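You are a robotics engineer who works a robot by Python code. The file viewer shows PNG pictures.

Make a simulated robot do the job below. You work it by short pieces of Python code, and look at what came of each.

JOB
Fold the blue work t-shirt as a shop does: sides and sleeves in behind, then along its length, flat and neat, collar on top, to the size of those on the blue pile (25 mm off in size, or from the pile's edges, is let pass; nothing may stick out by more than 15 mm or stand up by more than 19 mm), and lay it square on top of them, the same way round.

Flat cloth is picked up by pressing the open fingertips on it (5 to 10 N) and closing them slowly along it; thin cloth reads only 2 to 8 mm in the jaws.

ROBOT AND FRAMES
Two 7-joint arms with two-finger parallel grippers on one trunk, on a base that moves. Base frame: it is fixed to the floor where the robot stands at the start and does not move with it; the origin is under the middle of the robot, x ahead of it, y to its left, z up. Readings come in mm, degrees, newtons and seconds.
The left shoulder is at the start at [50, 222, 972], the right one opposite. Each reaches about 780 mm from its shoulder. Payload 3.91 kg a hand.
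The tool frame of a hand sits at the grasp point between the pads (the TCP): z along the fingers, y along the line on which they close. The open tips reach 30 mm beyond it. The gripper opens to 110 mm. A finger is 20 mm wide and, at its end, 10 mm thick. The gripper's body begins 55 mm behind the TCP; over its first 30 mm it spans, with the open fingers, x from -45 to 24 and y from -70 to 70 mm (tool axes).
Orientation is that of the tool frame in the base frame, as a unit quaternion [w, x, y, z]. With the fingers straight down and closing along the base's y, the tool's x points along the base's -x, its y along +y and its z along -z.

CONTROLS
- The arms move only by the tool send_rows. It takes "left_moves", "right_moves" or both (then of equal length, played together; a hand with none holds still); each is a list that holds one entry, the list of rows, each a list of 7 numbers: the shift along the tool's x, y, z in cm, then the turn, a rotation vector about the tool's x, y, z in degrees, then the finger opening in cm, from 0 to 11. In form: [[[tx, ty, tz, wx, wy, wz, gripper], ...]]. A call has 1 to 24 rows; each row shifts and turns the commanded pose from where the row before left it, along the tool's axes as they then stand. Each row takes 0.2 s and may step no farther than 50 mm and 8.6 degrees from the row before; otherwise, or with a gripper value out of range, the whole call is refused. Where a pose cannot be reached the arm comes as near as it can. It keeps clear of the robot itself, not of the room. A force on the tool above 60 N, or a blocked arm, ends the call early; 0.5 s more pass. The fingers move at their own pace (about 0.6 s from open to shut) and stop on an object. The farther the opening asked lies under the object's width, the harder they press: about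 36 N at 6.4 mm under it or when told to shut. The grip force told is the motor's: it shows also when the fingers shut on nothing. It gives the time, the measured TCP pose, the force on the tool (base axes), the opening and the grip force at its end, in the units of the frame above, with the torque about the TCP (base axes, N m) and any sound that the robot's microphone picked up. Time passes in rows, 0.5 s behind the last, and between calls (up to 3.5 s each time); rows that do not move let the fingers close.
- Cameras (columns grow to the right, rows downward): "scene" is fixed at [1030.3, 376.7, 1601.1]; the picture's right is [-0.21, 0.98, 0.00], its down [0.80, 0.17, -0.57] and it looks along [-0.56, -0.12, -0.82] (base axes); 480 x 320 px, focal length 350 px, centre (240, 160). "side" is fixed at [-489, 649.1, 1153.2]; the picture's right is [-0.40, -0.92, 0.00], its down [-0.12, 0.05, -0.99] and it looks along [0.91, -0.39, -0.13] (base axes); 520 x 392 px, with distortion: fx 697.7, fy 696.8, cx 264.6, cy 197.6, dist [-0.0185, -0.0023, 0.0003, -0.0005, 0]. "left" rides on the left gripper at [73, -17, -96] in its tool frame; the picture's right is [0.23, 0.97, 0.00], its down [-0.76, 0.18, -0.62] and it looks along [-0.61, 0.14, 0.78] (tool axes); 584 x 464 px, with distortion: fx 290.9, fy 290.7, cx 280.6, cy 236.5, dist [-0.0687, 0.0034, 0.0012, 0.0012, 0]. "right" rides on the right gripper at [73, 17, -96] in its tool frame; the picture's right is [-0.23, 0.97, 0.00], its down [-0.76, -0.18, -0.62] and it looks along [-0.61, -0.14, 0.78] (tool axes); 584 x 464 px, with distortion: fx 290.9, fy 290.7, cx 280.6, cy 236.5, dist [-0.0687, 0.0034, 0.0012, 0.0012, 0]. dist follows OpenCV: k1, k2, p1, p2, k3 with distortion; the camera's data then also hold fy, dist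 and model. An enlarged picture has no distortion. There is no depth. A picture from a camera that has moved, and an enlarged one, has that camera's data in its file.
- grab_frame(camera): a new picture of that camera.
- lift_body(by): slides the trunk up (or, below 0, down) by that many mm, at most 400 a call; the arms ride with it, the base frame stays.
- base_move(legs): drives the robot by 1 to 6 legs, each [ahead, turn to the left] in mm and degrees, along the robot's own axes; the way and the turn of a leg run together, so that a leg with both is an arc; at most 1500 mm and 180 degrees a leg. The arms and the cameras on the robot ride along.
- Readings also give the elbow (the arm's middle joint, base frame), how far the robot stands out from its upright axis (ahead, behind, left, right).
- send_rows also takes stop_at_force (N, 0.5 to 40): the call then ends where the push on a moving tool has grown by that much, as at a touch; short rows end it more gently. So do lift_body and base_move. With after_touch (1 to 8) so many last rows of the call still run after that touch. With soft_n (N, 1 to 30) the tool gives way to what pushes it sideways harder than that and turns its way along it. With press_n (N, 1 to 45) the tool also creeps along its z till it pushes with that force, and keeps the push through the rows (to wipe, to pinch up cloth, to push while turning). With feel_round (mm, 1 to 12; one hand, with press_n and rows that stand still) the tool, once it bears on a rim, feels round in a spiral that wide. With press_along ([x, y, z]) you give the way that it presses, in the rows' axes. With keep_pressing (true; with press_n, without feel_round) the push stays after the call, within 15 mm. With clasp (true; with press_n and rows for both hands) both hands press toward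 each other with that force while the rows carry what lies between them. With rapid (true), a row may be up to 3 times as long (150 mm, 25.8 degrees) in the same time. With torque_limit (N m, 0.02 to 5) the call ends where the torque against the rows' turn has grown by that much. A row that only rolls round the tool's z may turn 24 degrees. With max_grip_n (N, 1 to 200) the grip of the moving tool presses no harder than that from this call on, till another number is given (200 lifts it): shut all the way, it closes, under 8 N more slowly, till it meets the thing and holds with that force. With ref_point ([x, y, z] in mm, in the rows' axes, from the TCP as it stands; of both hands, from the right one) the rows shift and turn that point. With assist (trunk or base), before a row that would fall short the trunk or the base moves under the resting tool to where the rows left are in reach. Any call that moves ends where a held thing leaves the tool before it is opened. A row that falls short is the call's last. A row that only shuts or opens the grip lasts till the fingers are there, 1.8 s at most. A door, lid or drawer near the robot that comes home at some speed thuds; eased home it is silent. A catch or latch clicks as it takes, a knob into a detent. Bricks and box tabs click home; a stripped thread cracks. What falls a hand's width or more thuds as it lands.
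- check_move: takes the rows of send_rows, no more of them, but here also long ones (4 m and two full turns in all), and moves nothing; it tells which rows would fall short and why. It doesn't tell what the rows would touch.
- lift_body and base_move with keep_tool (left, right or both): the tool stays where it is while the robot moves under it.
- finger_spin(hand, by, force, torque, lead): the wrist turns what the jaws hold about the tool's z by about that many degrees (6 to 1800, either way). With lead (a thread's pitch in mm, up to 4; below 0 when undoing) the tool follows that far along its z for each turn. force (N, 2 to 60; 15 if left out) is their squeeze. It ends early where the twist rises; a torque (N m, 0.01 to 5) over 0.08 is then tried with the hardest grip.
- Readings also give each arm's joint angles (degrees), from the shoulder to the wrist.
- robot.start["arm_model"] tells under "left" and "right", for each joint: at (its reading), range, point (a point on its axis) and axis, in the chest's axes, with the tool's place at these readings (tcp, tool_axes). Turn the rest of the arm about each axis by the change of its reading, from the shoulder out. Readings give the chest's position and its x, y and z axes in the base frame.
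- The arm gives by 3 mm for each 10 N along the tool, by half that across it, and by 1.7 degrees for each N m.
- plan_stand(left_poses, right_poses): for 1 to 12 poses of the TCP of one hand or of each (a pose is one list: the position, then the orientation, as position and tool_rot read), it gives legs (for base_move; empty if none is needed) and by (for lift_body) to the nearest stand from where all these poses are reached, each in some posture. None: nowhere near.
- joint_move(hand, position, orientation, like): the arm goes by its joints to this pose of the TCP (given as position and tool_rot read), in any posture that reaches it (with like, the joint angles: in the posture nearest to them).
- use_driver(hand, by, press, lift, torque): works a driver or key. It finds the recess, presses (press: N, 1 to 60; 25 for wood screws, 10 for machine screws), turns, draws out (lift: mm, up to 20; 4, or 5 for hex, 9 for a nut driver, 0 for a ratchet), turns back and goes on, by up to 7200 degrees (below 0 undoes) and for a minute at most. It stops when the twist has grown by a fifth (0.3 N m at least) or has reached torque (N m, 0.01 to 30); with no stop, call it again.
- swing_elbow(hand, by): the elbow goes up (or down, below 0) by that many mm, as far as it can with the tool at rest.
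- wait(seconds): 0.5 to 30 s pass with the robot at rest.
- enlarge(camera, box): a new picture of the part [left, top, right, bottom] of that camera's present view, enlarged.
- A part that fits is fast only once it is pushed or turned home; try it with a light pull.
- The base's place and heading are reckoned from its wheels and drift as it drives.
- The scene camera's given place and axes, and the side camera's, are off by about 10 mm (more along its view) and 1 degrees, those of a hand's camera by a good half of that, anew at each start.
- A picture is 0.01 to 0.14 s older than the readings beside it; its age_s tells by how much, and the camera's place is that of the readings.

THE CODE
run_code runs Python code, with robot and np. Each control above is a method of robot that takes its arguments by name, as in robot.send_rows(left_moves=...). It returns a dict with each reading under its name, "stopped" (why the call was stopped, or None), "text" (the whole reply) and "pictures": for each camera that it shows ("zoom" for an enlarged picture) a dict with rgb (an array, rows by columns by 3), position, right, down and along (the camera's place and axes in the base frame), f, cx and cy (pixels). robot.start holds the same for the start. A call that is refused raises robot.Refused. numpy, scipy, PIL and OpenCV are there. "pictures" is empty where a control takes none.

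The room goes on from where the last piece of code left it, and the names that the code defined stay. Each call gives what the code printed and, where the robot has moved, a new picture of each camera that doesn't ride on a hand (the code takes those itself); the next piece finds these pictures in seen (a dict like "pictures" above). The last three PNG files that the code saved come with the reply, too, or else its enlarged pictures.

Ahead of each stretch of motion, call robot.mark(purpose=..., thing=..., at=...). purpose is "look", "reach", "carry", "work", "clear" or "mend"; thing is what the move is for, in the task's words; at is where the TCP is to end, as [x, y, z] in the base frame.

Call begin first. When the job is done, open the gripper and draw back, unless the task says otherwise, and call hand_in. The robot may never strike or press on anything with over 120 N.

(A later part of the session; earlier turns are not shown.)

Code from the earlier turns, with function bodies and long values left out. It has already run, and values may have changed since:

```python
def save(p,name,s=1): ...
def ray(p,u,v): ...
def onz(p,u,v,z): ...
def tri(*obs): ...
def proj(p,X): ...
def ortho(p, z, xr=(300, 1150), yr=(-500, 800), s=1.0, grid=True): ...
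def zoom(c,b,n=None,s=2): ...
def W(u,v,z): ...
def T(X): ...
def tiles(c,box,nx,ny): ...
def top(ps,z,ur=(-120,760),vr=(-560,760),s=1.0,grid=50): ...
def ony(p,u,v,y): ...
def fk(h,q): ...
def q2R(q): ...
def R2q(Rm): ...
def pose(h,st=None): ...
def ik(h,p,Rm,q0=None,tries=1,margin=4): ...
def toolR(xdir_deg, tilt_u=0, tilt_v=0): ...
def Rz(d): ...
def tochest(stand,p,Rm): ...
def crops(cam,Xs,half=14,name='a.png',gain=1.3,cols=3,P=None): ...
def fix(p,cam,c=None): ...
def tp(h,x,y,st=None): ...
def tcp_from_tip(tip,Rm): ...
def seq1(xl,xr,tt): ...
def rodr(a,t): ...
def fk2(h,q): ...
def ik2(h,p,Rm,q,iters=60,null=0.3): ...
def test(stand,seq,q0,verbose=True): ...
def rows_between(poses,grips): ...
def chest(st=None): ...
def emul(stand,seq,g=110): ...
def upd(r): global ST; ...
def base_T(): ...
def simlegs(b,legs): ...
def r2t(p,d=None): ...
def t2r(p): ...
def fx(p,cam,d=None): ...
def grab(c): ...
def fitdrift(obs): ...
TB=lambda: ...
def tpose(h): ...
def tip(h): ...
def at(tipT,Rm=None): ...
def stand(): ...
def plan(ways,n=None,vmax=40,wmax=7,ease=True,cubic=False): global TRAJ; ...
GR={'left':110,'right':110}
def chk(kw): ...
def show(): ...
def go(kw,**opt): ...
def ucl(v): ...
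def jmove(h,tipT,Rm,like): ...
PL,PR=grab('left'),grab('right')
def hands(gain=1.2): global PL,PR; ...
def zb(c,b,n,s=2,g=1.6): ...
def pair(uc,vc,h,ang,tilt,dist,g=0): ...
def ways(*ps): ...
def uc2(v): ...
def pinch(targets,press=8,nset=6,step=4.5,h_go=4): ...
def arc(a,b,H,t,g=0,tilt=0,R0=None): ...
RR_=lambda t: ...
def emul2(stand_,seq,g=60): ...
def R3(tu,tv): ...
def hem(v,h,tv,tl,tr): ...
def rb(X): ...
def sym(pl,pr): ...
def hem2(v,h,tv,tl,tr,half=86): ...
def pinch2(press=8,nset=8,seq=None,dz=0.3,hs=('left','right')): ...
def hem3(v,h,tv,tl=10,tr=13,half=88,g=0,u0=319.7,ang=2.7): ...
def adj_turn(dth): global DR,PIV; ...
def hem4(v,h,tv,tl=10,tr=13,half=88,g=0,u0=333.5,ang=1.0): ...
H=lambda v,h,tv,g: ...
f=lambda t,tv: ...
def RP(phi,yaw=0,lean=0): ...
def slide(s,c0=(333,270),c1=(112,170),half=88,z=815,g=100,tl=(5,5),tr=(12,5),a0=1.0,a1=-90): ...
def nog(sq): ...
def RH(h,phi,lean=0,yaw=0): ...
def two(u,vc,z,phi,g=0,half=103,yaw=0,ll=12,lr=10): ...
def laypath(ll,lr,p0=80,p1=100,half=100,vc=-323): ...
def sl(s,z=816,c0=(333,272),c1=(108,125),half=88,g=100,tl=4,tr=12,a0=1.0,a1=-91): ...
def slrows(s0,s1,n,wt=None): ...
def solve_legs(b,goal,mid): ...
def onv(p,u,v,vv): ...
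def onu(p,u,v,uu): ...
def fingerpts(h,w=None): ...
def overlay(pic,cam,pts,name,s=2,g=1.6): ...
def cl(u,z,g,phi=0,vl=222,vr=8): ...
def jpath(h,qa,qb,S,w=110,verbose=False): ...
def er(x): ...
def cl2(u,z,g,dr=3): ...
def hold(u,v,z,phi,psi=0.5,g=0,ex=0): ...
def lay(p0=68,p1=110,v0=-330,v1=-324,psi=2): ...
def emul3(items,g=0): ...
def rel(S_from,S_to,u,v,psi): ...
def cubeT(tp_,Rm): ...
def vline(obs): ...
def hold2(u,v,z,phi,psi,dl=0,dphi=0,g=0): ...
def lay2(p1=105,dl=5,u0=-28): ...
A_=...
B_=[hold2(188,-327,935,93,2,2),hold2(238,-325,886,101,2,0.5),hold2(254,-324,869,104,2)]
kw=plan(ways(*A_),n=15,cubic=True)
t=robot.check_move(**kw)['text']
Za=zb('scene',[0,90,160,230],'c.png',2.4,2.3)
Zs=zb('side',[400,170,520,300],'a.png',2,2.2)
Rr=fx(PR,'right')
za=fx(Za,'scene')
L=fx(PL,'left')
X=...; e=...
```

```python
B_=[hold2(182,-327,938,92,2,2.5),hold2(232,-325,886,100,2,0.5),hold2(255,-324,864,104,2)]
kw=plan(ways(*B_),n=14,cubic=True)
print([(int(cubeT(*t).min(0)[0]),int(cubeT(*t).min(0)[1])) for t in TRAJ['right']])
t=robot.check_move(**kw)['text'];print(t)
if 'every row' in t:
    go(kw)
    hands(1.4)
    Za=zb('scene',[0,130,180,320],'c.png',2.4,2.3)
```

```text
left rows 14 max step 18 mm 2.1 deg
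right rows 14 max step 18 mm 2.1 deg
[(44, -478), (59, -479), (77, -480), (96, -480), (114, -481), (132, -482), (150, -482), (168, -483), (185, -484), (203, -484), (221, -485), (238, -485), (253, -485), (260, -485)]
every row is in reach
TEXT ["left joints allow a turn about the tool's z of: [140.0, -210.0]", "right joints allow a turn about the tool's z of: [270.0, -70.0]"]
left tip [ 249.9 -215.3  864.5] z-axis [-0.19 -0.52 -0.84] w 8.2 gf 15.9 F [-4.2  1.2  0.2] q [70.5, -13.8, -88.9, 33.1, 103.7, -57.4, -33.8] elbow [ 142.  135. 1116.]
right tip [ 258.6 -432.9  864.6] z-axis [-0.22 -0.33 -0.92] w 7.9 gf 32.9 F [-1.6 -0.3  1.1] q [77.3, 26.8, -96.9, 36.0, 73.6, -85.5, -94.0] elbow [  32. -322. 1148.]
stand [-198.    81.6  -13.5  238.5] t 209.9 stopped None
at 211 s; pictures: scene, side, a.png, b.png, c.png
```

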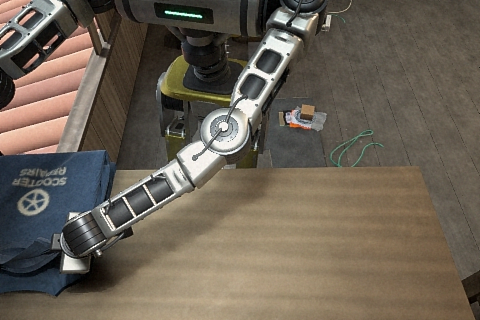

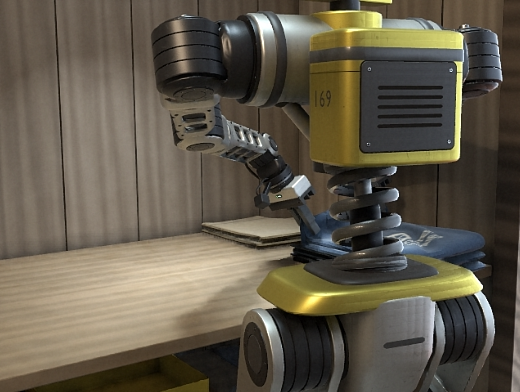

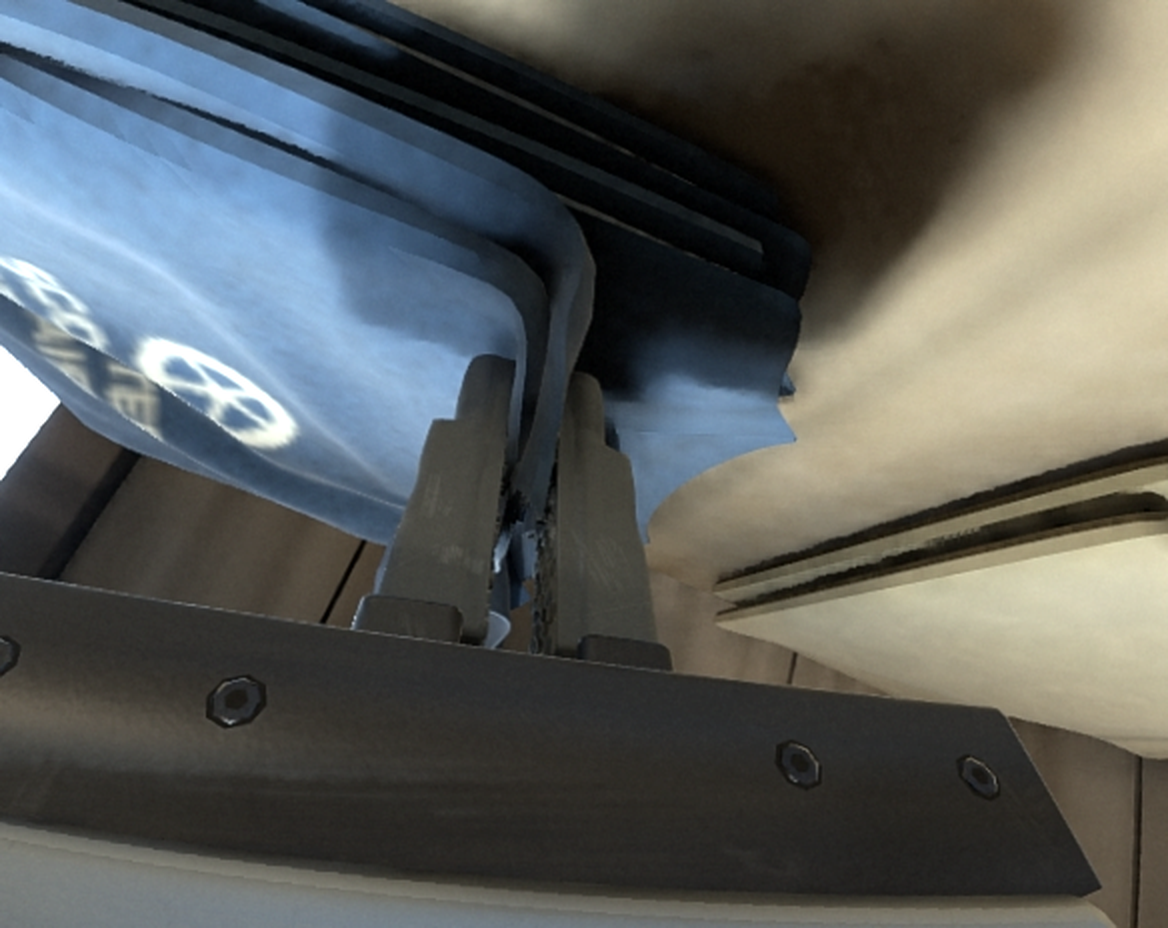

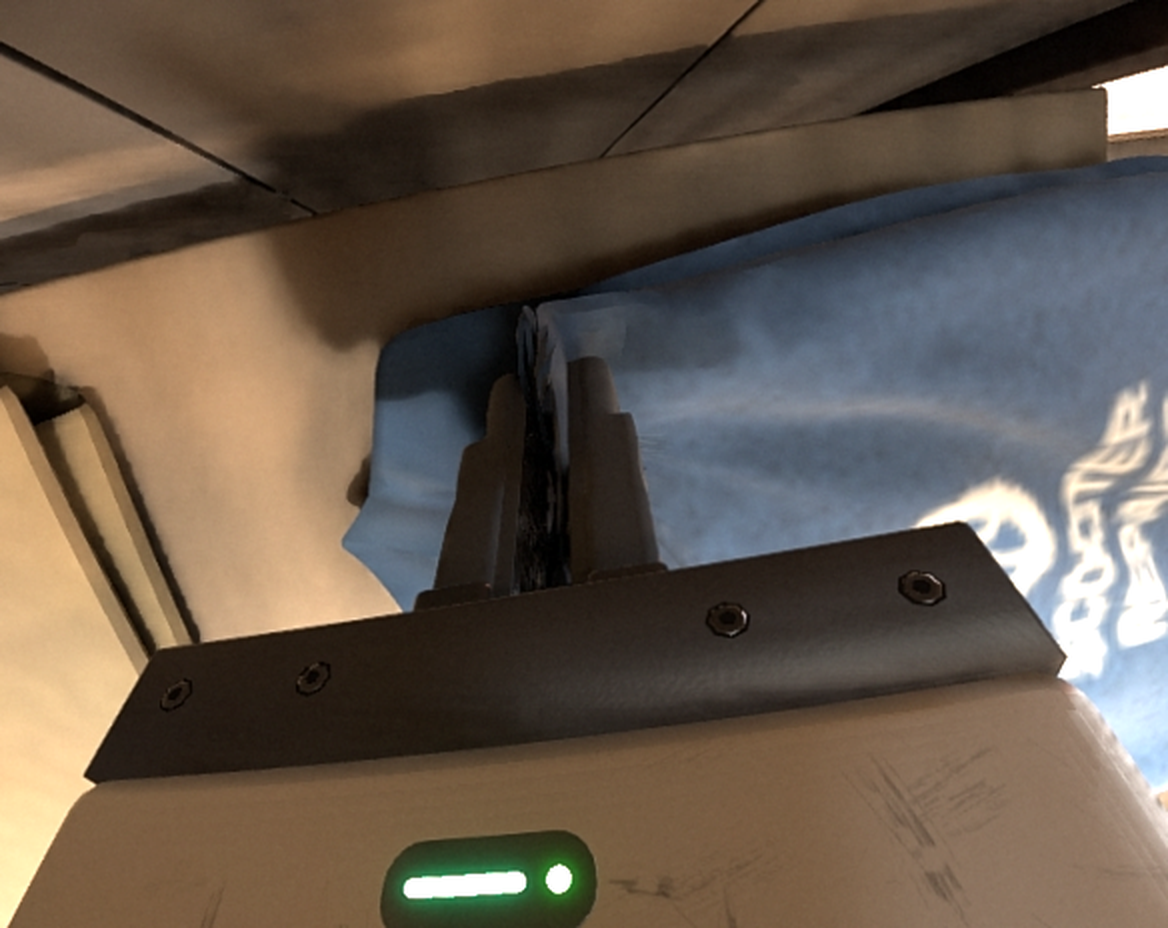

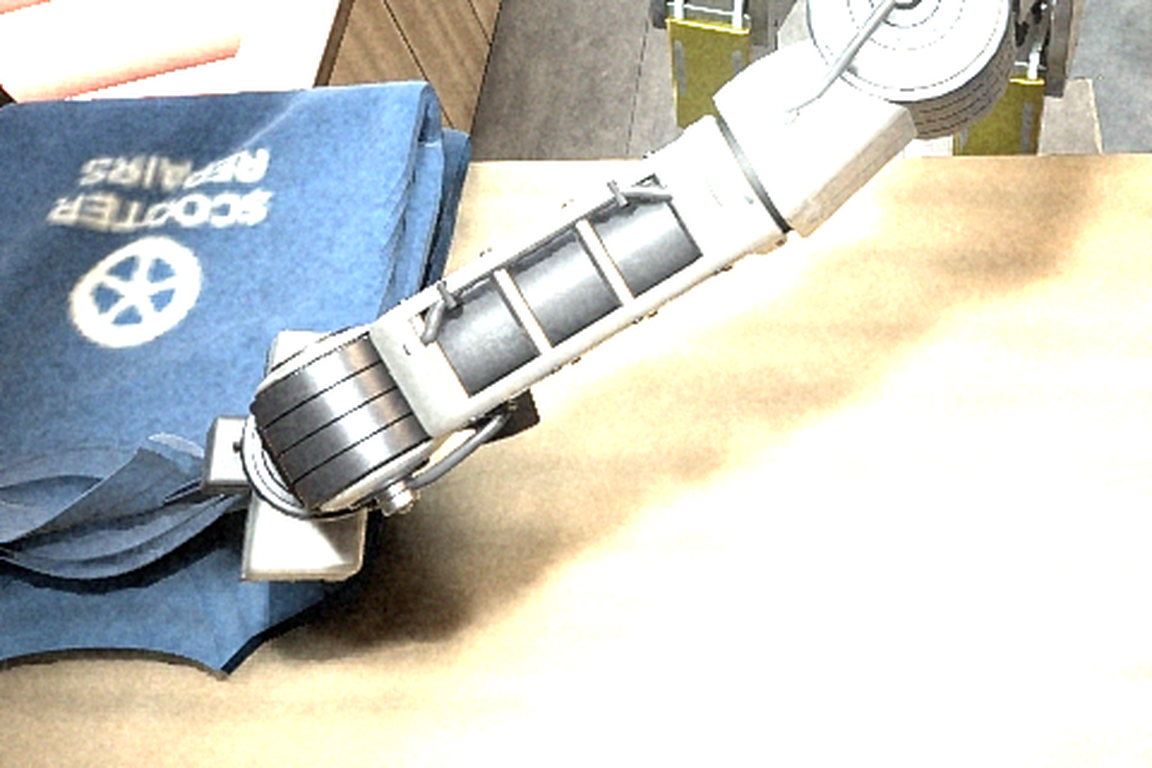

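```python
Za=zb('scene',[0,135,130,222],'a.png',2.4,2.3)
Zs=zb('side',[400,200,520,290],'b.png',2,2.2)
Zc=zb('scene',[0,215,130,302],'c.png',2.4,2.6)
```

```text
at 211 s; pictures: a.png, b.png, c.png
```

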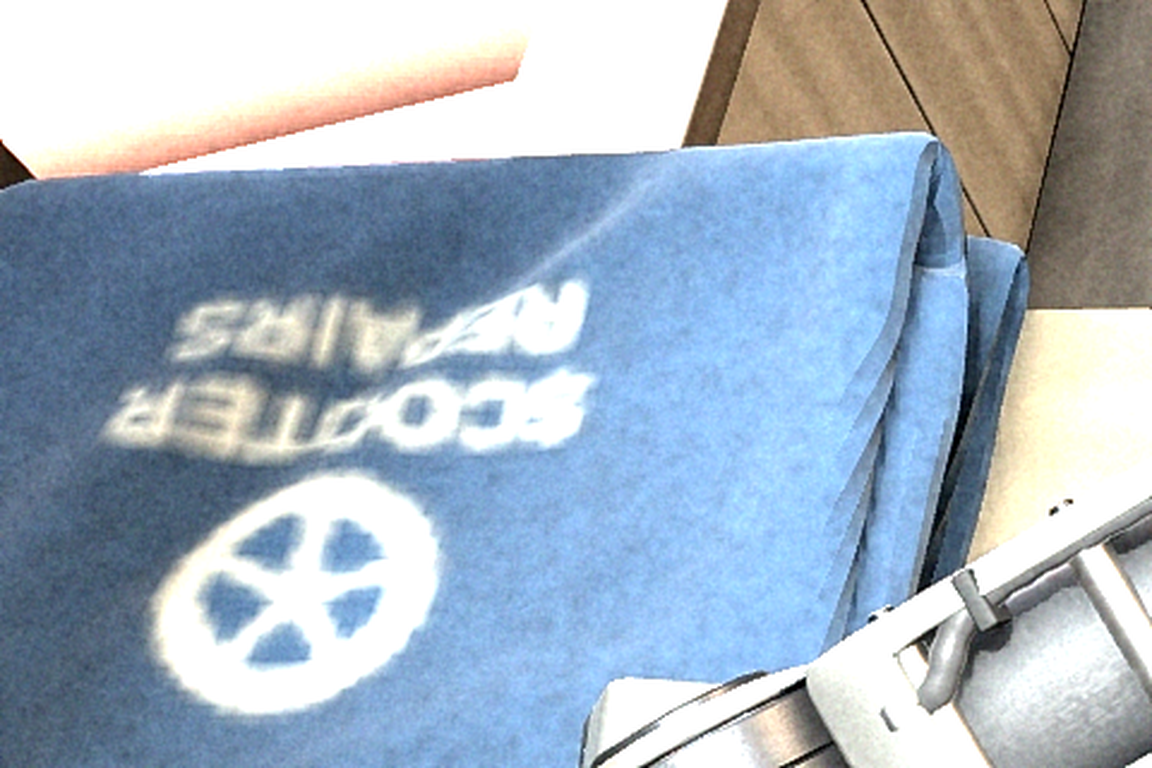

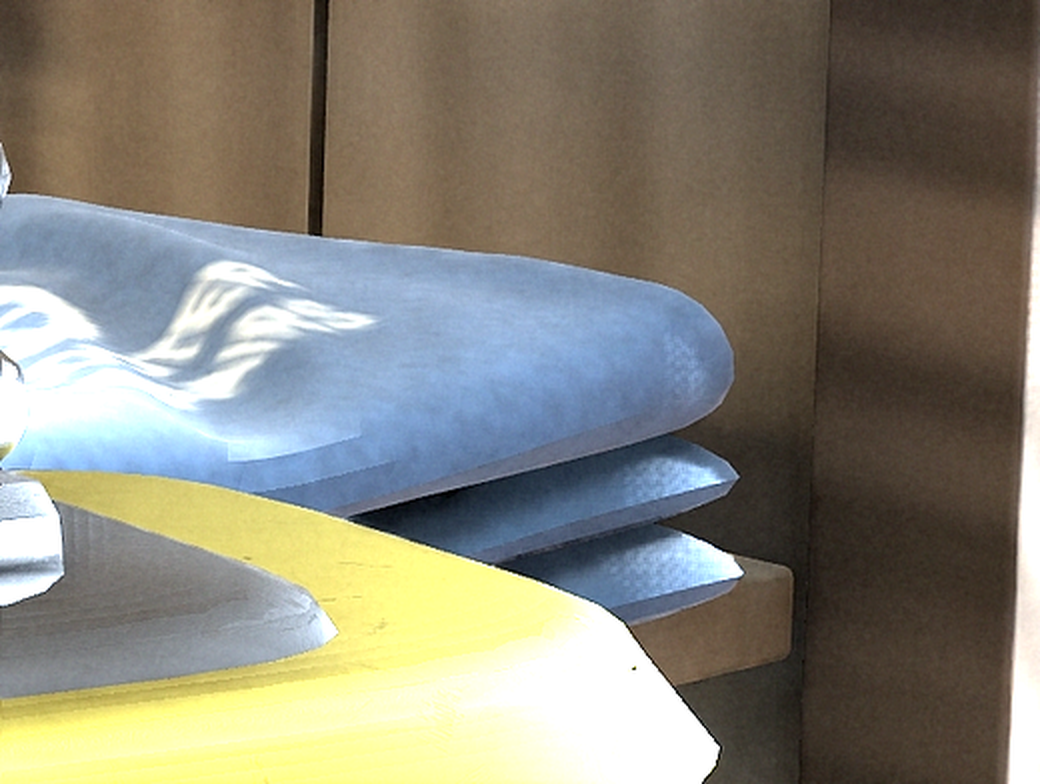

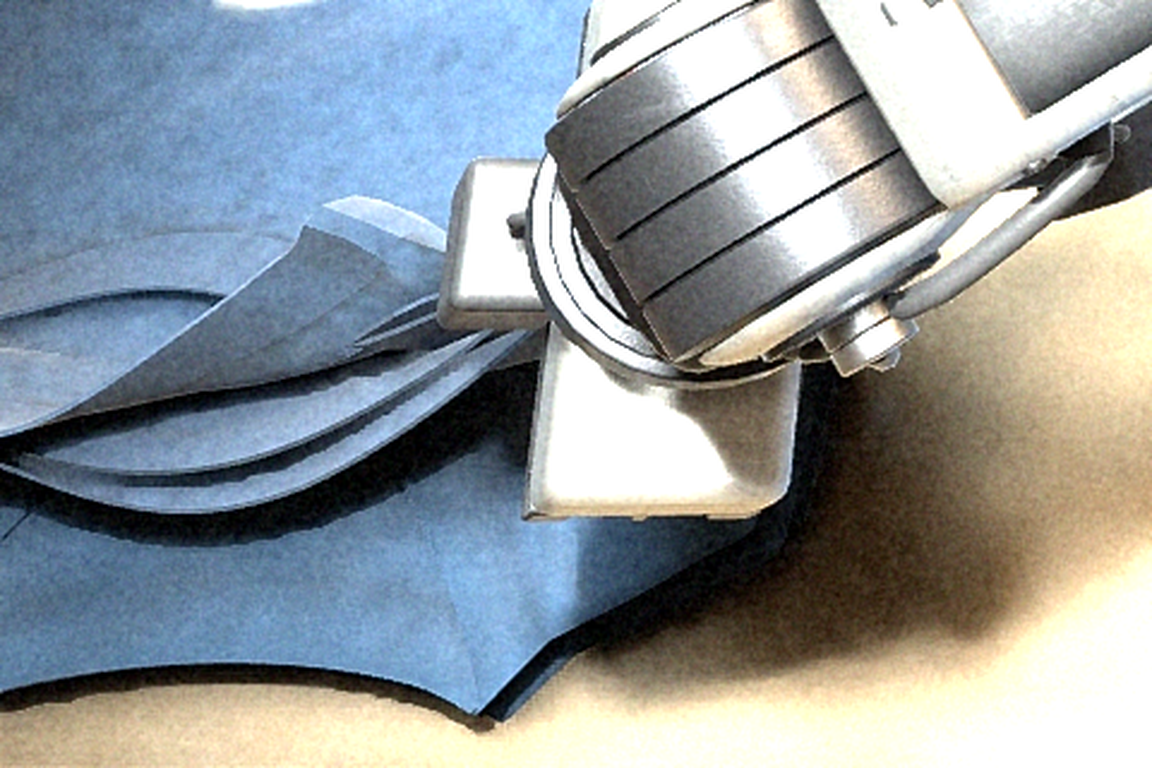

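```python
za,zs=fx(Za,'scene'),fx(Zs,'side');L=fx(PL,'left');Rr=fx(PR,'right')
for z in(860,870,880):
    print(z,[T(onz(za,a/2.4,b/2.4,z)).round().tolist() for a,b in((930,133),(700,149),(400,163),(40,181))])
print('left side',[T(onz(za,a/2.4,b/2.4,z)).round().tolist() for a,b,z in((963,200,848),(968,290,842),(945,470,840),(918,590,840))])
print('side view',[onv(zs,a/2,b/2,-455).tolist() for a,b in((733,365),(680,288),(670,433),(738,478),(743,573),(530,256),(320,236),(30,195))])
print('right side',[T(onz(Rr,a/2,b/2,z)).round().tolist() for a,b,z in((1160,157,850),(950,182,845),(800,215,842),(650,272,840),(900,222,862),(700,280,858))])
X,e=tri((za,930/2.4,133/2.4),(zs,20/2,380/2));
X,e=tri((za,295/2.4,590/2.4),(L,215/2,392/2));print('logo centre',T(X).round(),e)
X,e=tri((za,110/2.4,437/2.4),(Rr,1143/2,385/2));print('R of scooter',T(X).round(),e)
```

```text
860 [[-23.0, -196.0, 860.0], [-19.0, -264.0, 860.0], [-15.0, -353.0, 860.0], [-10.0, -459.0, 860.0]]
870 [[-16.0, -192.0, 870.0], [-11.0, -259.0, 870.0], [-8.0, -346.0, 870.0], [-3.0, -451.0, 870.0]]
880 [[-8.0, -187.0, 880.0], [-4.0, -253.0, 880.0], [-0.0, -339.0, 880.0], [4.0, -442.0, 880.0]]
left side [[-7.0, -187.0, 848.0], [21.0, -182.0, 842.0], [82.0, -177.0, 840.0], [121.0, -176.0, 840.0]]
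side view [[-11.8, -455.0, 858.0], [4.4, -455.0, 874.3], [5.7, -455.0, 838.1], [-14.5, -455.0, 830.6], [-17.0, -455.0, 807.6], [49.5, -455.0, 875.4], [116.4, -455.0, 870.4], [217.3, -455.0, 866.6]]
right side [[41.0, -467.0, 850.0], [123.0, -469.0, 845.0], [174.0, -467.0, 842.0], [222.0, -459.0, 840.0], [156.0, -460.0, 862.0], [215.0, -455.0, 858.0]]
logo centre [ 123. -339.  856.] [3.2, 3.2]
R of scooter [  84. -398.  875.] [4.3, 4.3]
at 211 s; pictures: none, as the robot has not moved
```

```python
def byF(uF,zF,phi,g,v=-324,psi=2,dvl=0,dvr=0):
    y=np.array([np.sin(np.radians(phi)),0,np.cos(np.radians(phi))]);c=np.array([uF,v,zF])+g/2*y
    w=hold(c[0],c[1],c[2],phi,psi,g)
    w['left']=(w['left'][0]+[0,dvl,0],)+w['left'][1:];w['right']=(w['right'][0]+[0,dvr,0],)+w['right'][1:]
    return w
def rowsof(seq,grips=None):
    kw={}
    for h in seq[0]:
        ps=[tpose(h)]+[(w[h][0]-30*w[h][1][:,2],w[h][1]) for w in seq]
        kw[h+'_moves']=[rows_between(ps,grips or [w[h][2] for w in seq])]
    return kw
seq=[byF(251,865,103,16),byF(251,865,100,36),byF(251,865,96,56),byF(251,865,92,76),byF(251,865,88,90),byF(251,865,86,92)]
kw=rowsof(seq,[20,36,56,76,92,92])
t=robot.check_move(**kw)['text'];print(t)
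if 'every row' in t:
    robot.mark(purpose='clear',thing='collar end of the folded blue t-shirt',at=at(seq[-1]['left'][0],seq[-1]['left'][1]))
    go(kw)
    hands(1.4)
    Zc=zb('scene',[0,200,150,310],'c.png',2.4,2.6)
```

```text
every row is in reach
TEXT ["left joints allow a turn about the tool's z of: [140.0, -200.0]", "right joints allow a turn about the tool's z of: [260.0, -90.0]"]
left tip [ 294.1 -214.6  867.5] z-axis [ 0.08 -0.51 -0.86] w 92.2 gf 0.2 F [-2.7  1.  -2.7] q [74.9, -10.8, -99.1, 42.2, 93.6, -44.8, -25.5] elbow [ 156.  148. 1133.]
right tip [ 300.9 -432.9  867.5] z-axis [ 0.07 -0.31 -0.95] w 91.9 gf 0.2 F [0.8 0.5 0.5] q [77.1, 34.7, -93.7, 49.6, 69.6, -71.8, -83.6] elbow [   6. -353. 1152.]
stand [-197.7   81.4  -13.5  238.7] t 212.6 stopped None
at 213 s; pictures: scene, side, a.png, b.png, c.png
```

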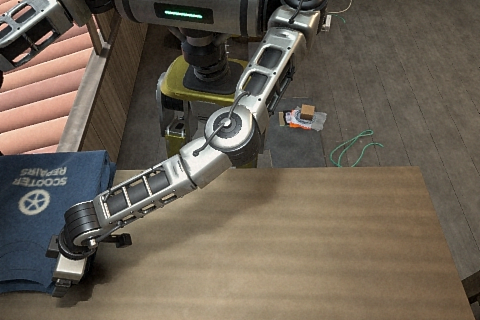

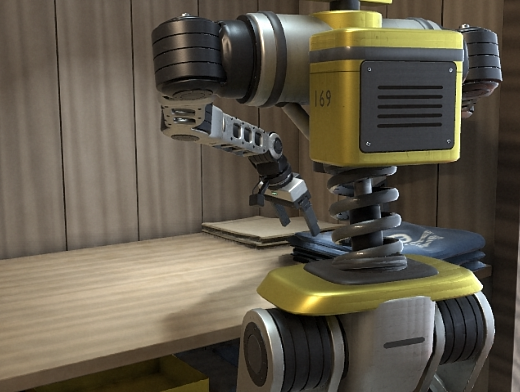

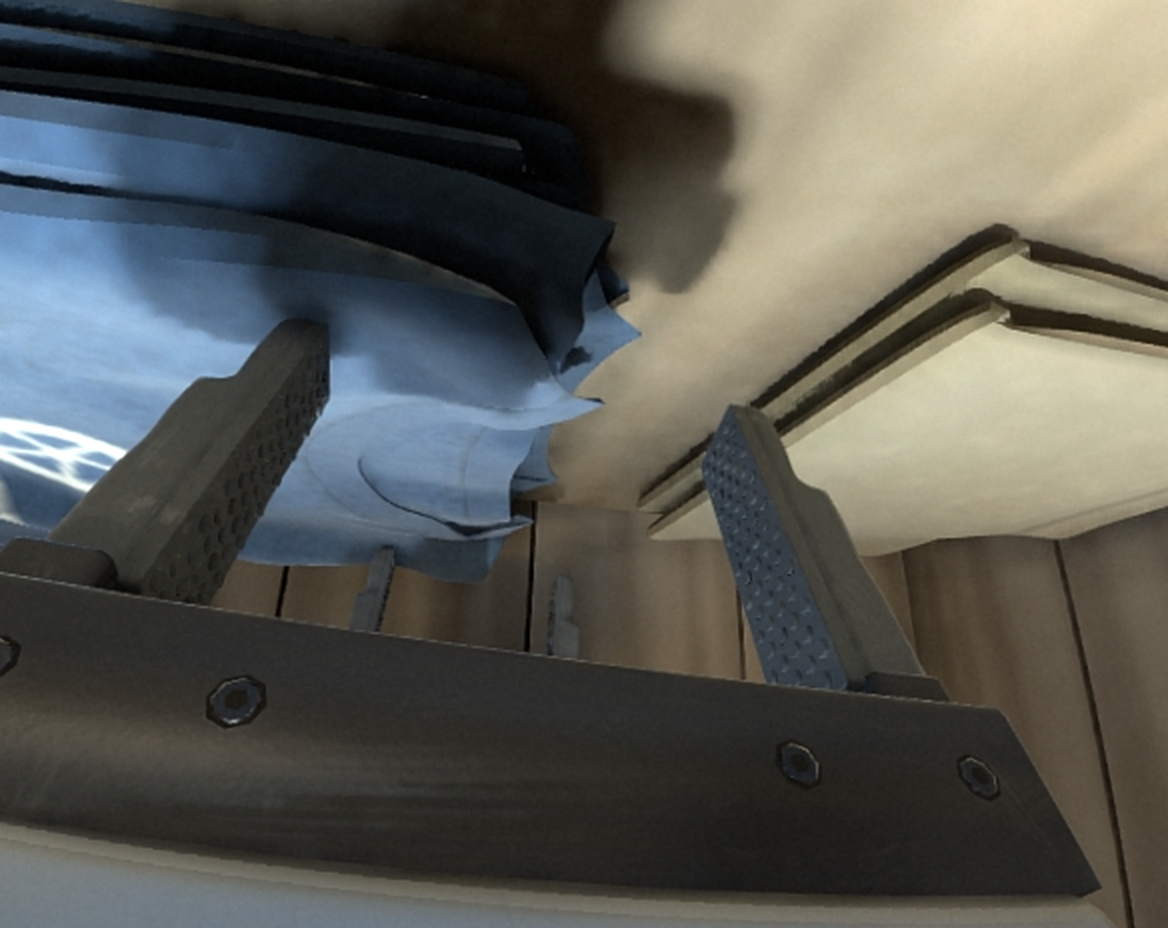

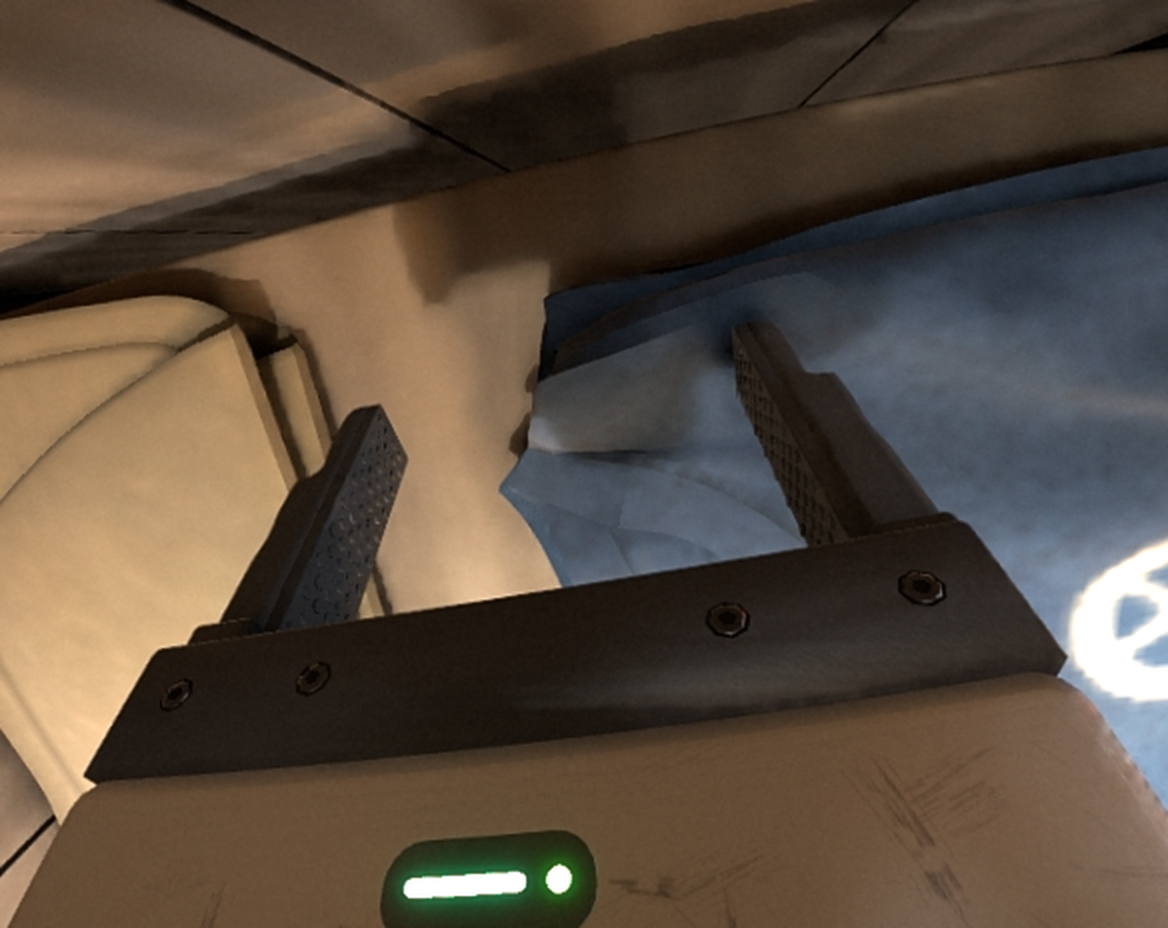

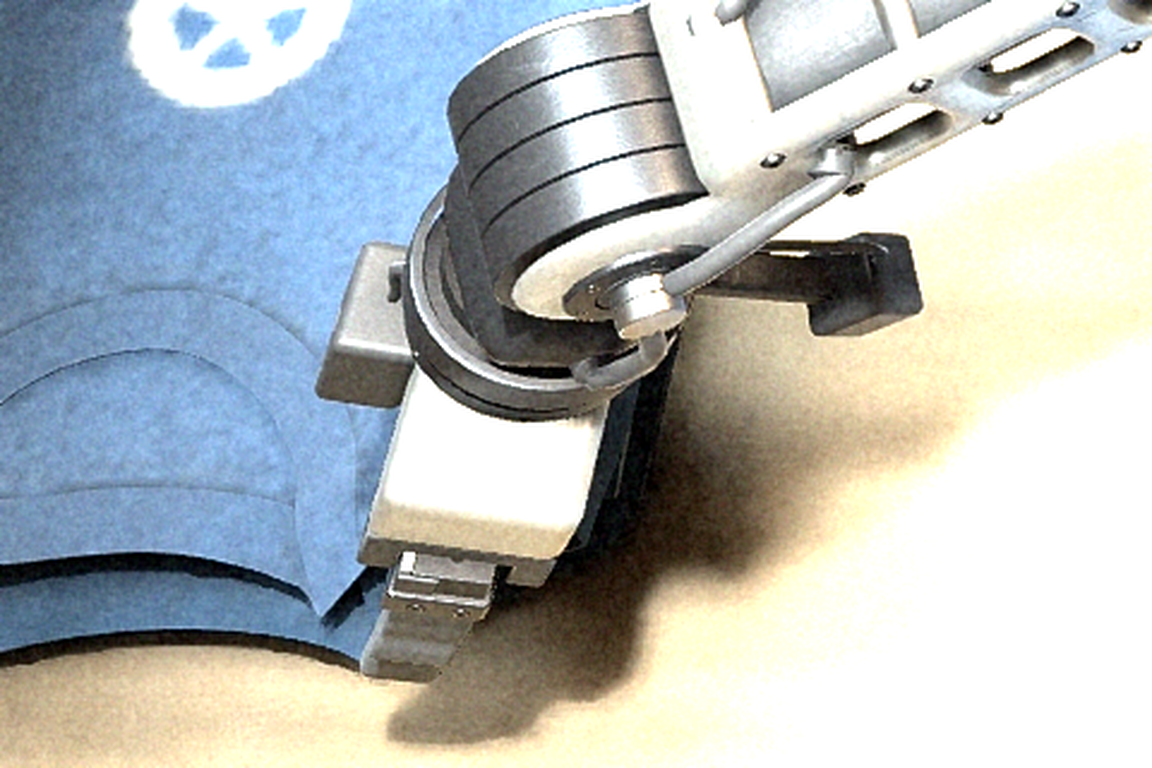

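```python
ZL=zb('left',[150,50,350,230],'a.png',2,2.4)
ZR=zb('right',[230,100,430,260],'b.png',2,2.6)
Zs=zb('side',[280,205,360,265],'c.png',2,2.6)
```

```text
at 213 s; pictures: a.png, b.png, c.png
```

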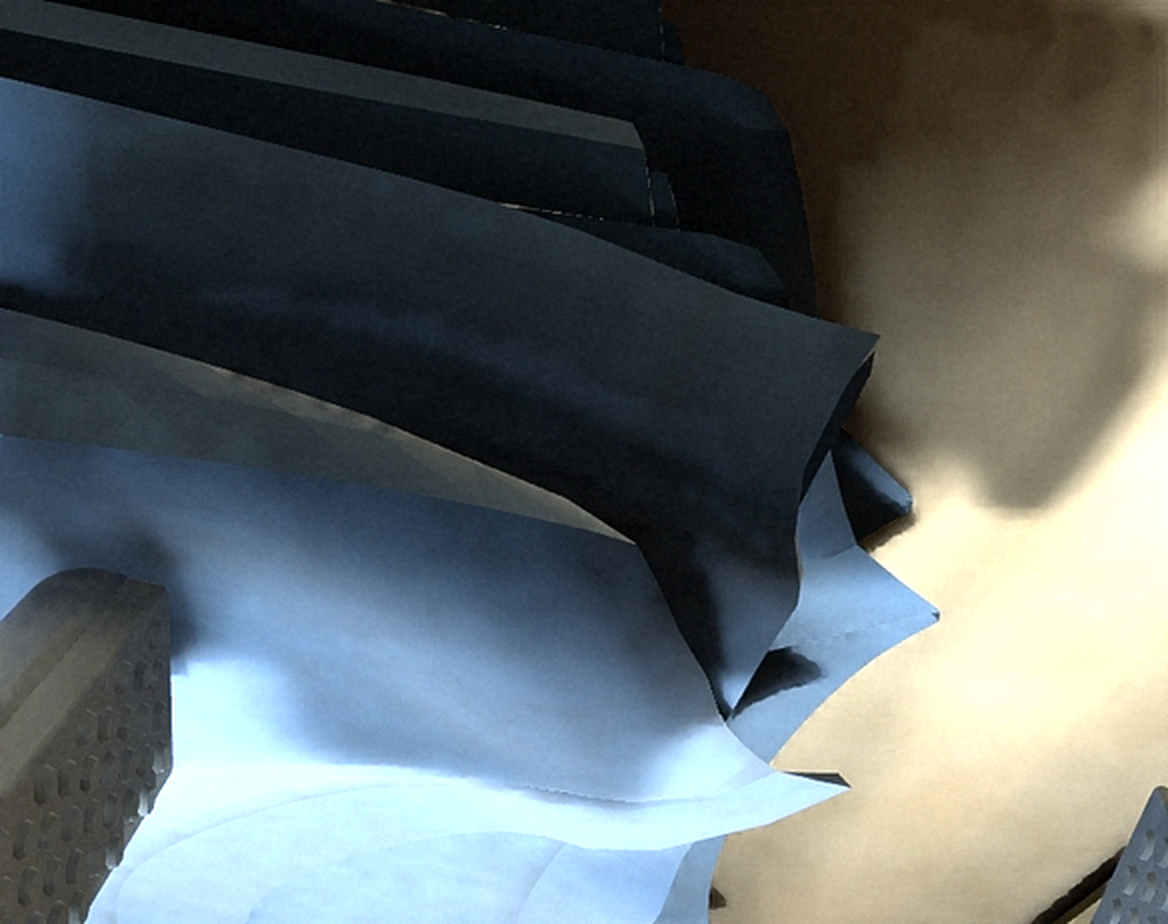

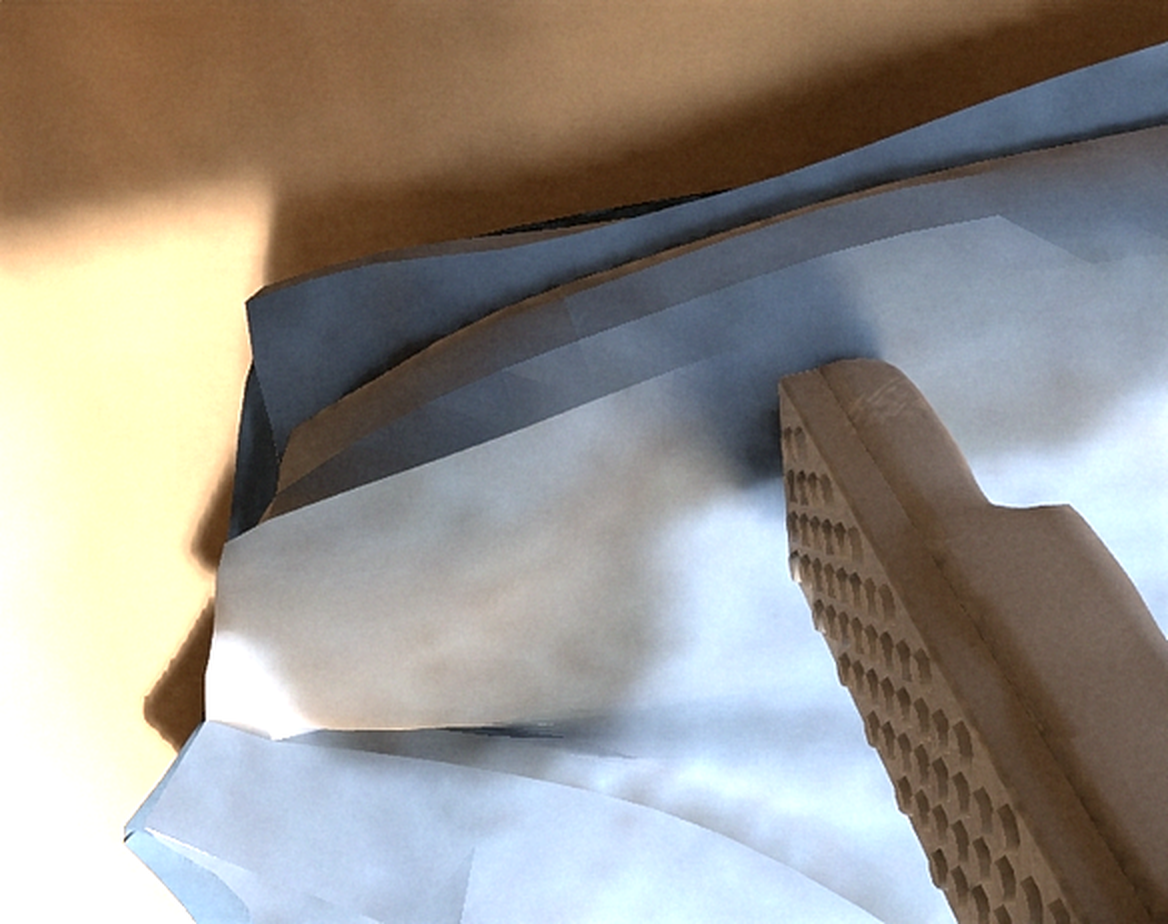

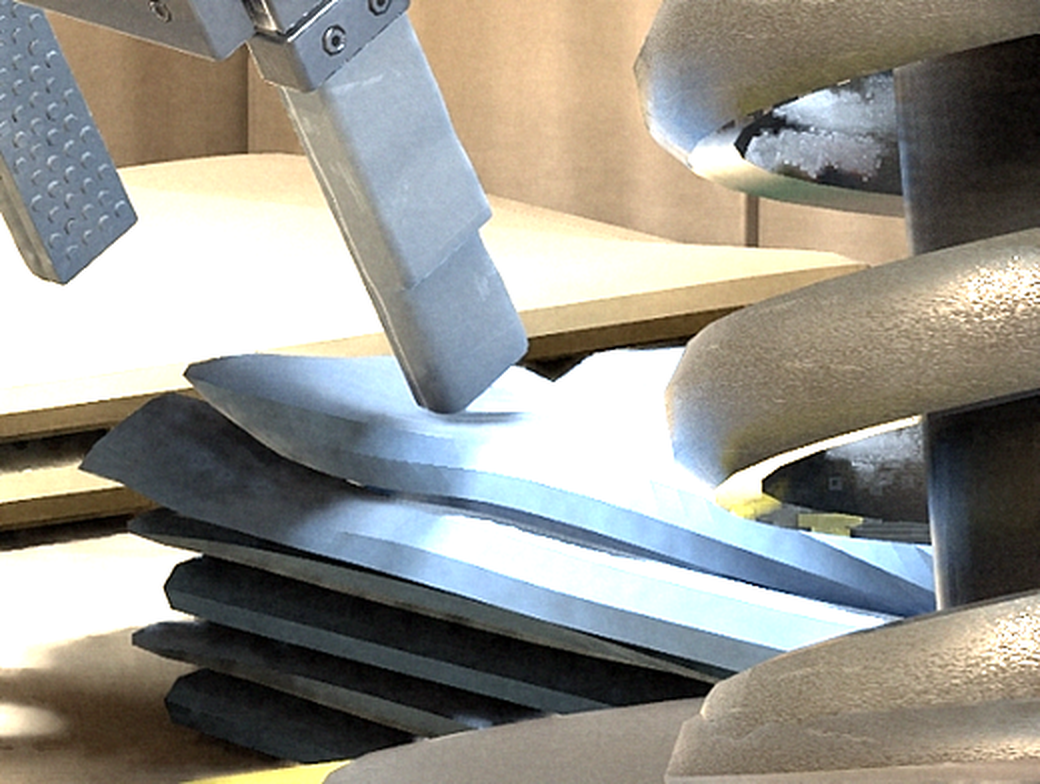

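```python
zl,zr,zs,zc=fx(ZL,'left'),fx(ZR,'right'),fx(Zs,'side'),fx(Zc,'scene');L=fx(PL,'left');Rr=fx(PR,'right')
def tt(n,*o):
    X,e=tri(*o);print(n,T(X).round(1),e);return T(X)
tt('hem L corner',(zl,880/2,336/2),(zs,80/2,467/2))
tt('hem L 2nd',(zl,800/2,600/2),(zs,165/2,393/2))
tt('shoulder L',(zl,637/2,543/2),(zs,184/2,375/2))
tt('pile sh L',(zl,770/2,262/2),(zs,130/2,527/2))
tt('pile hem L',(zl,636/2,125/2),(zs,168/2,600/2))
tt('lower sh L',(zl,770/2,100/2),(zs,133/2,640/2))
tt('neck L',(zl,848/2,786/2),(zc,320/2.4,620/2.4))
tt('neck R',(zr,125/2,837/2),(L,533/2,519/2))
tt('shoulder R top',(zr,262/2,522/2),(L,485/2,578/2))
for z in(840,850,860): print(z,'hemR',T(onz(zr,250/2,298/2,z)).round(),'shR',T(onz(zr,292/2,432/2,z)).round(),'chest edge',T(onz(zr,1160/2,128/2,z)).round(),'hem edge',T(onz(zr,1160/2,45/2,z)).round(),T(onz(Rr,1160/2,147/2,z)).round(),T(onz(Rr,1160/2,182/2,z)).round(),T(onz(Rr,950/2,183/2,z)).round(),T(onz(Rr,950/2,220/2,z)).round())
```

```text
hem L corner [ 302.7 -176.2  844.4] [1.0, 1.0]
hem L 2nd [ 301.7 -194.3  856.1] [2.0, 2.0]
shoulder L [ 285.4 -184.7  862. ] [0.7, 0.7]
pile sh L [ 294.4 -180.3  834.8] [0.9, 0.9]
pile hem L [ 282.1 -179.1  824.5] [0.9, 0.9]
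lower sh L [ 293.9 -181.   815.2] [1.1, 1.1]
neck L [ 325.7 -256.9  840.6] [1.9, 1.9]
neck R [ 329.3 -401.2  842.8] [2.7, 2.7]
shoulder R top [ 304.6 -439.8  869.8] [1.7, 1.7]
840 hemR [ 305. -458.  840.] shR [ 304. -443.  840.] chest edge [ 217. -457.  840.] hem edge [ 216. -464.  840.] [ 139. -470.  840.] [ 139. -461.  840.] [ 193. -469.  840.] [ 193. -459.  840.]
850 hemR [ 304. -458.  850.] shR [ 302. -445.  850.] chest edge [ 220. -458.  850.] hem edge [ 220. -464.  850.] [ 147. -470.  850.] [ 146. -461.  850.] [ 198. -469.  850.] [ 198. -460.  850.]
860 hemR [ 302. -459.  860.] shR [ 300. -446.  860.] chest edge [ 223. -458.  860.] hem edge [ 223. -465.  860.] [ 155. -469.  860.] [ 154. -462.  860.] [ 203. -468.  860.] [ 203. -460.  860.]
at 213 s; pictures: none, as the robot has not moved
```

```python
def relrows(sch,hs=('left','right')):
    kw={}
    for h in hs:
        p0,R0=tpose(h);s=sch[h] if isinstance(sch,dict) else sch
        kw[h+'_moves']=[rows_between([(p0,R0)]+[(p0+np.array(d,float),R0) for d in s],[GR[h]]*len(s))]
    return kw
sch={'left':[(0,1,-4),(1,2,-8),(4,3,-9),(8,4.5,-9),(12,6,-9),(14,6.5,-9)],'right':[(0,0,-4),(1,0,-8),(3,-1,-10),(6,-2,-10),(9,-3,-10),(10,-3,-10)]}
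kw=relrows(sch);t=robot.check_move(**kw)['text'];print(t)
if 'every row' in t:
    robot.mark(purpose='work',thing='smooth the blue t-shirt toward its collar',at=at(tip('left')+[14,6,-9],tpose('left')[1]))
    go(kw)
    hands(1.8)
    Zs=zb('side',[280,205,360,265],'c.png',2,2.6)
```

```text
every row is in reach
TEXT ["left joints allow a turn about the tool's z of: [140.0, -200.0]", "right joints allow a turn about the tool's z of: [260.0, -80.0]"]
left tip [ 308.4 -208.2  859. ] z-axis [ 0.08 -0.51 -0.86] w 92.2 gf 1.1 F [-3.2  0.2 -0.9] q [73.1, -11.8, -96.9, 36.4, 95.2, -45.6, -31.8] elbow [ 151.  144. 1125.]
right tip [ 310.9 -436.   857.8] z-axis [ 0.07 -0.31 -0.95] w 91.9 gf 0.6 F [ 0.3 -1.6  2.9] q [75.9, 30.6, -93.0, 41.7, 70.2, -70.1, -87.2] elbow [  18. -337. 1145.]
stand [-197.8   81.6  -13.5  238.7] t 214.0 stopped None
at 214 s; pictures: scene, side, a.png, b.png, c.png
```

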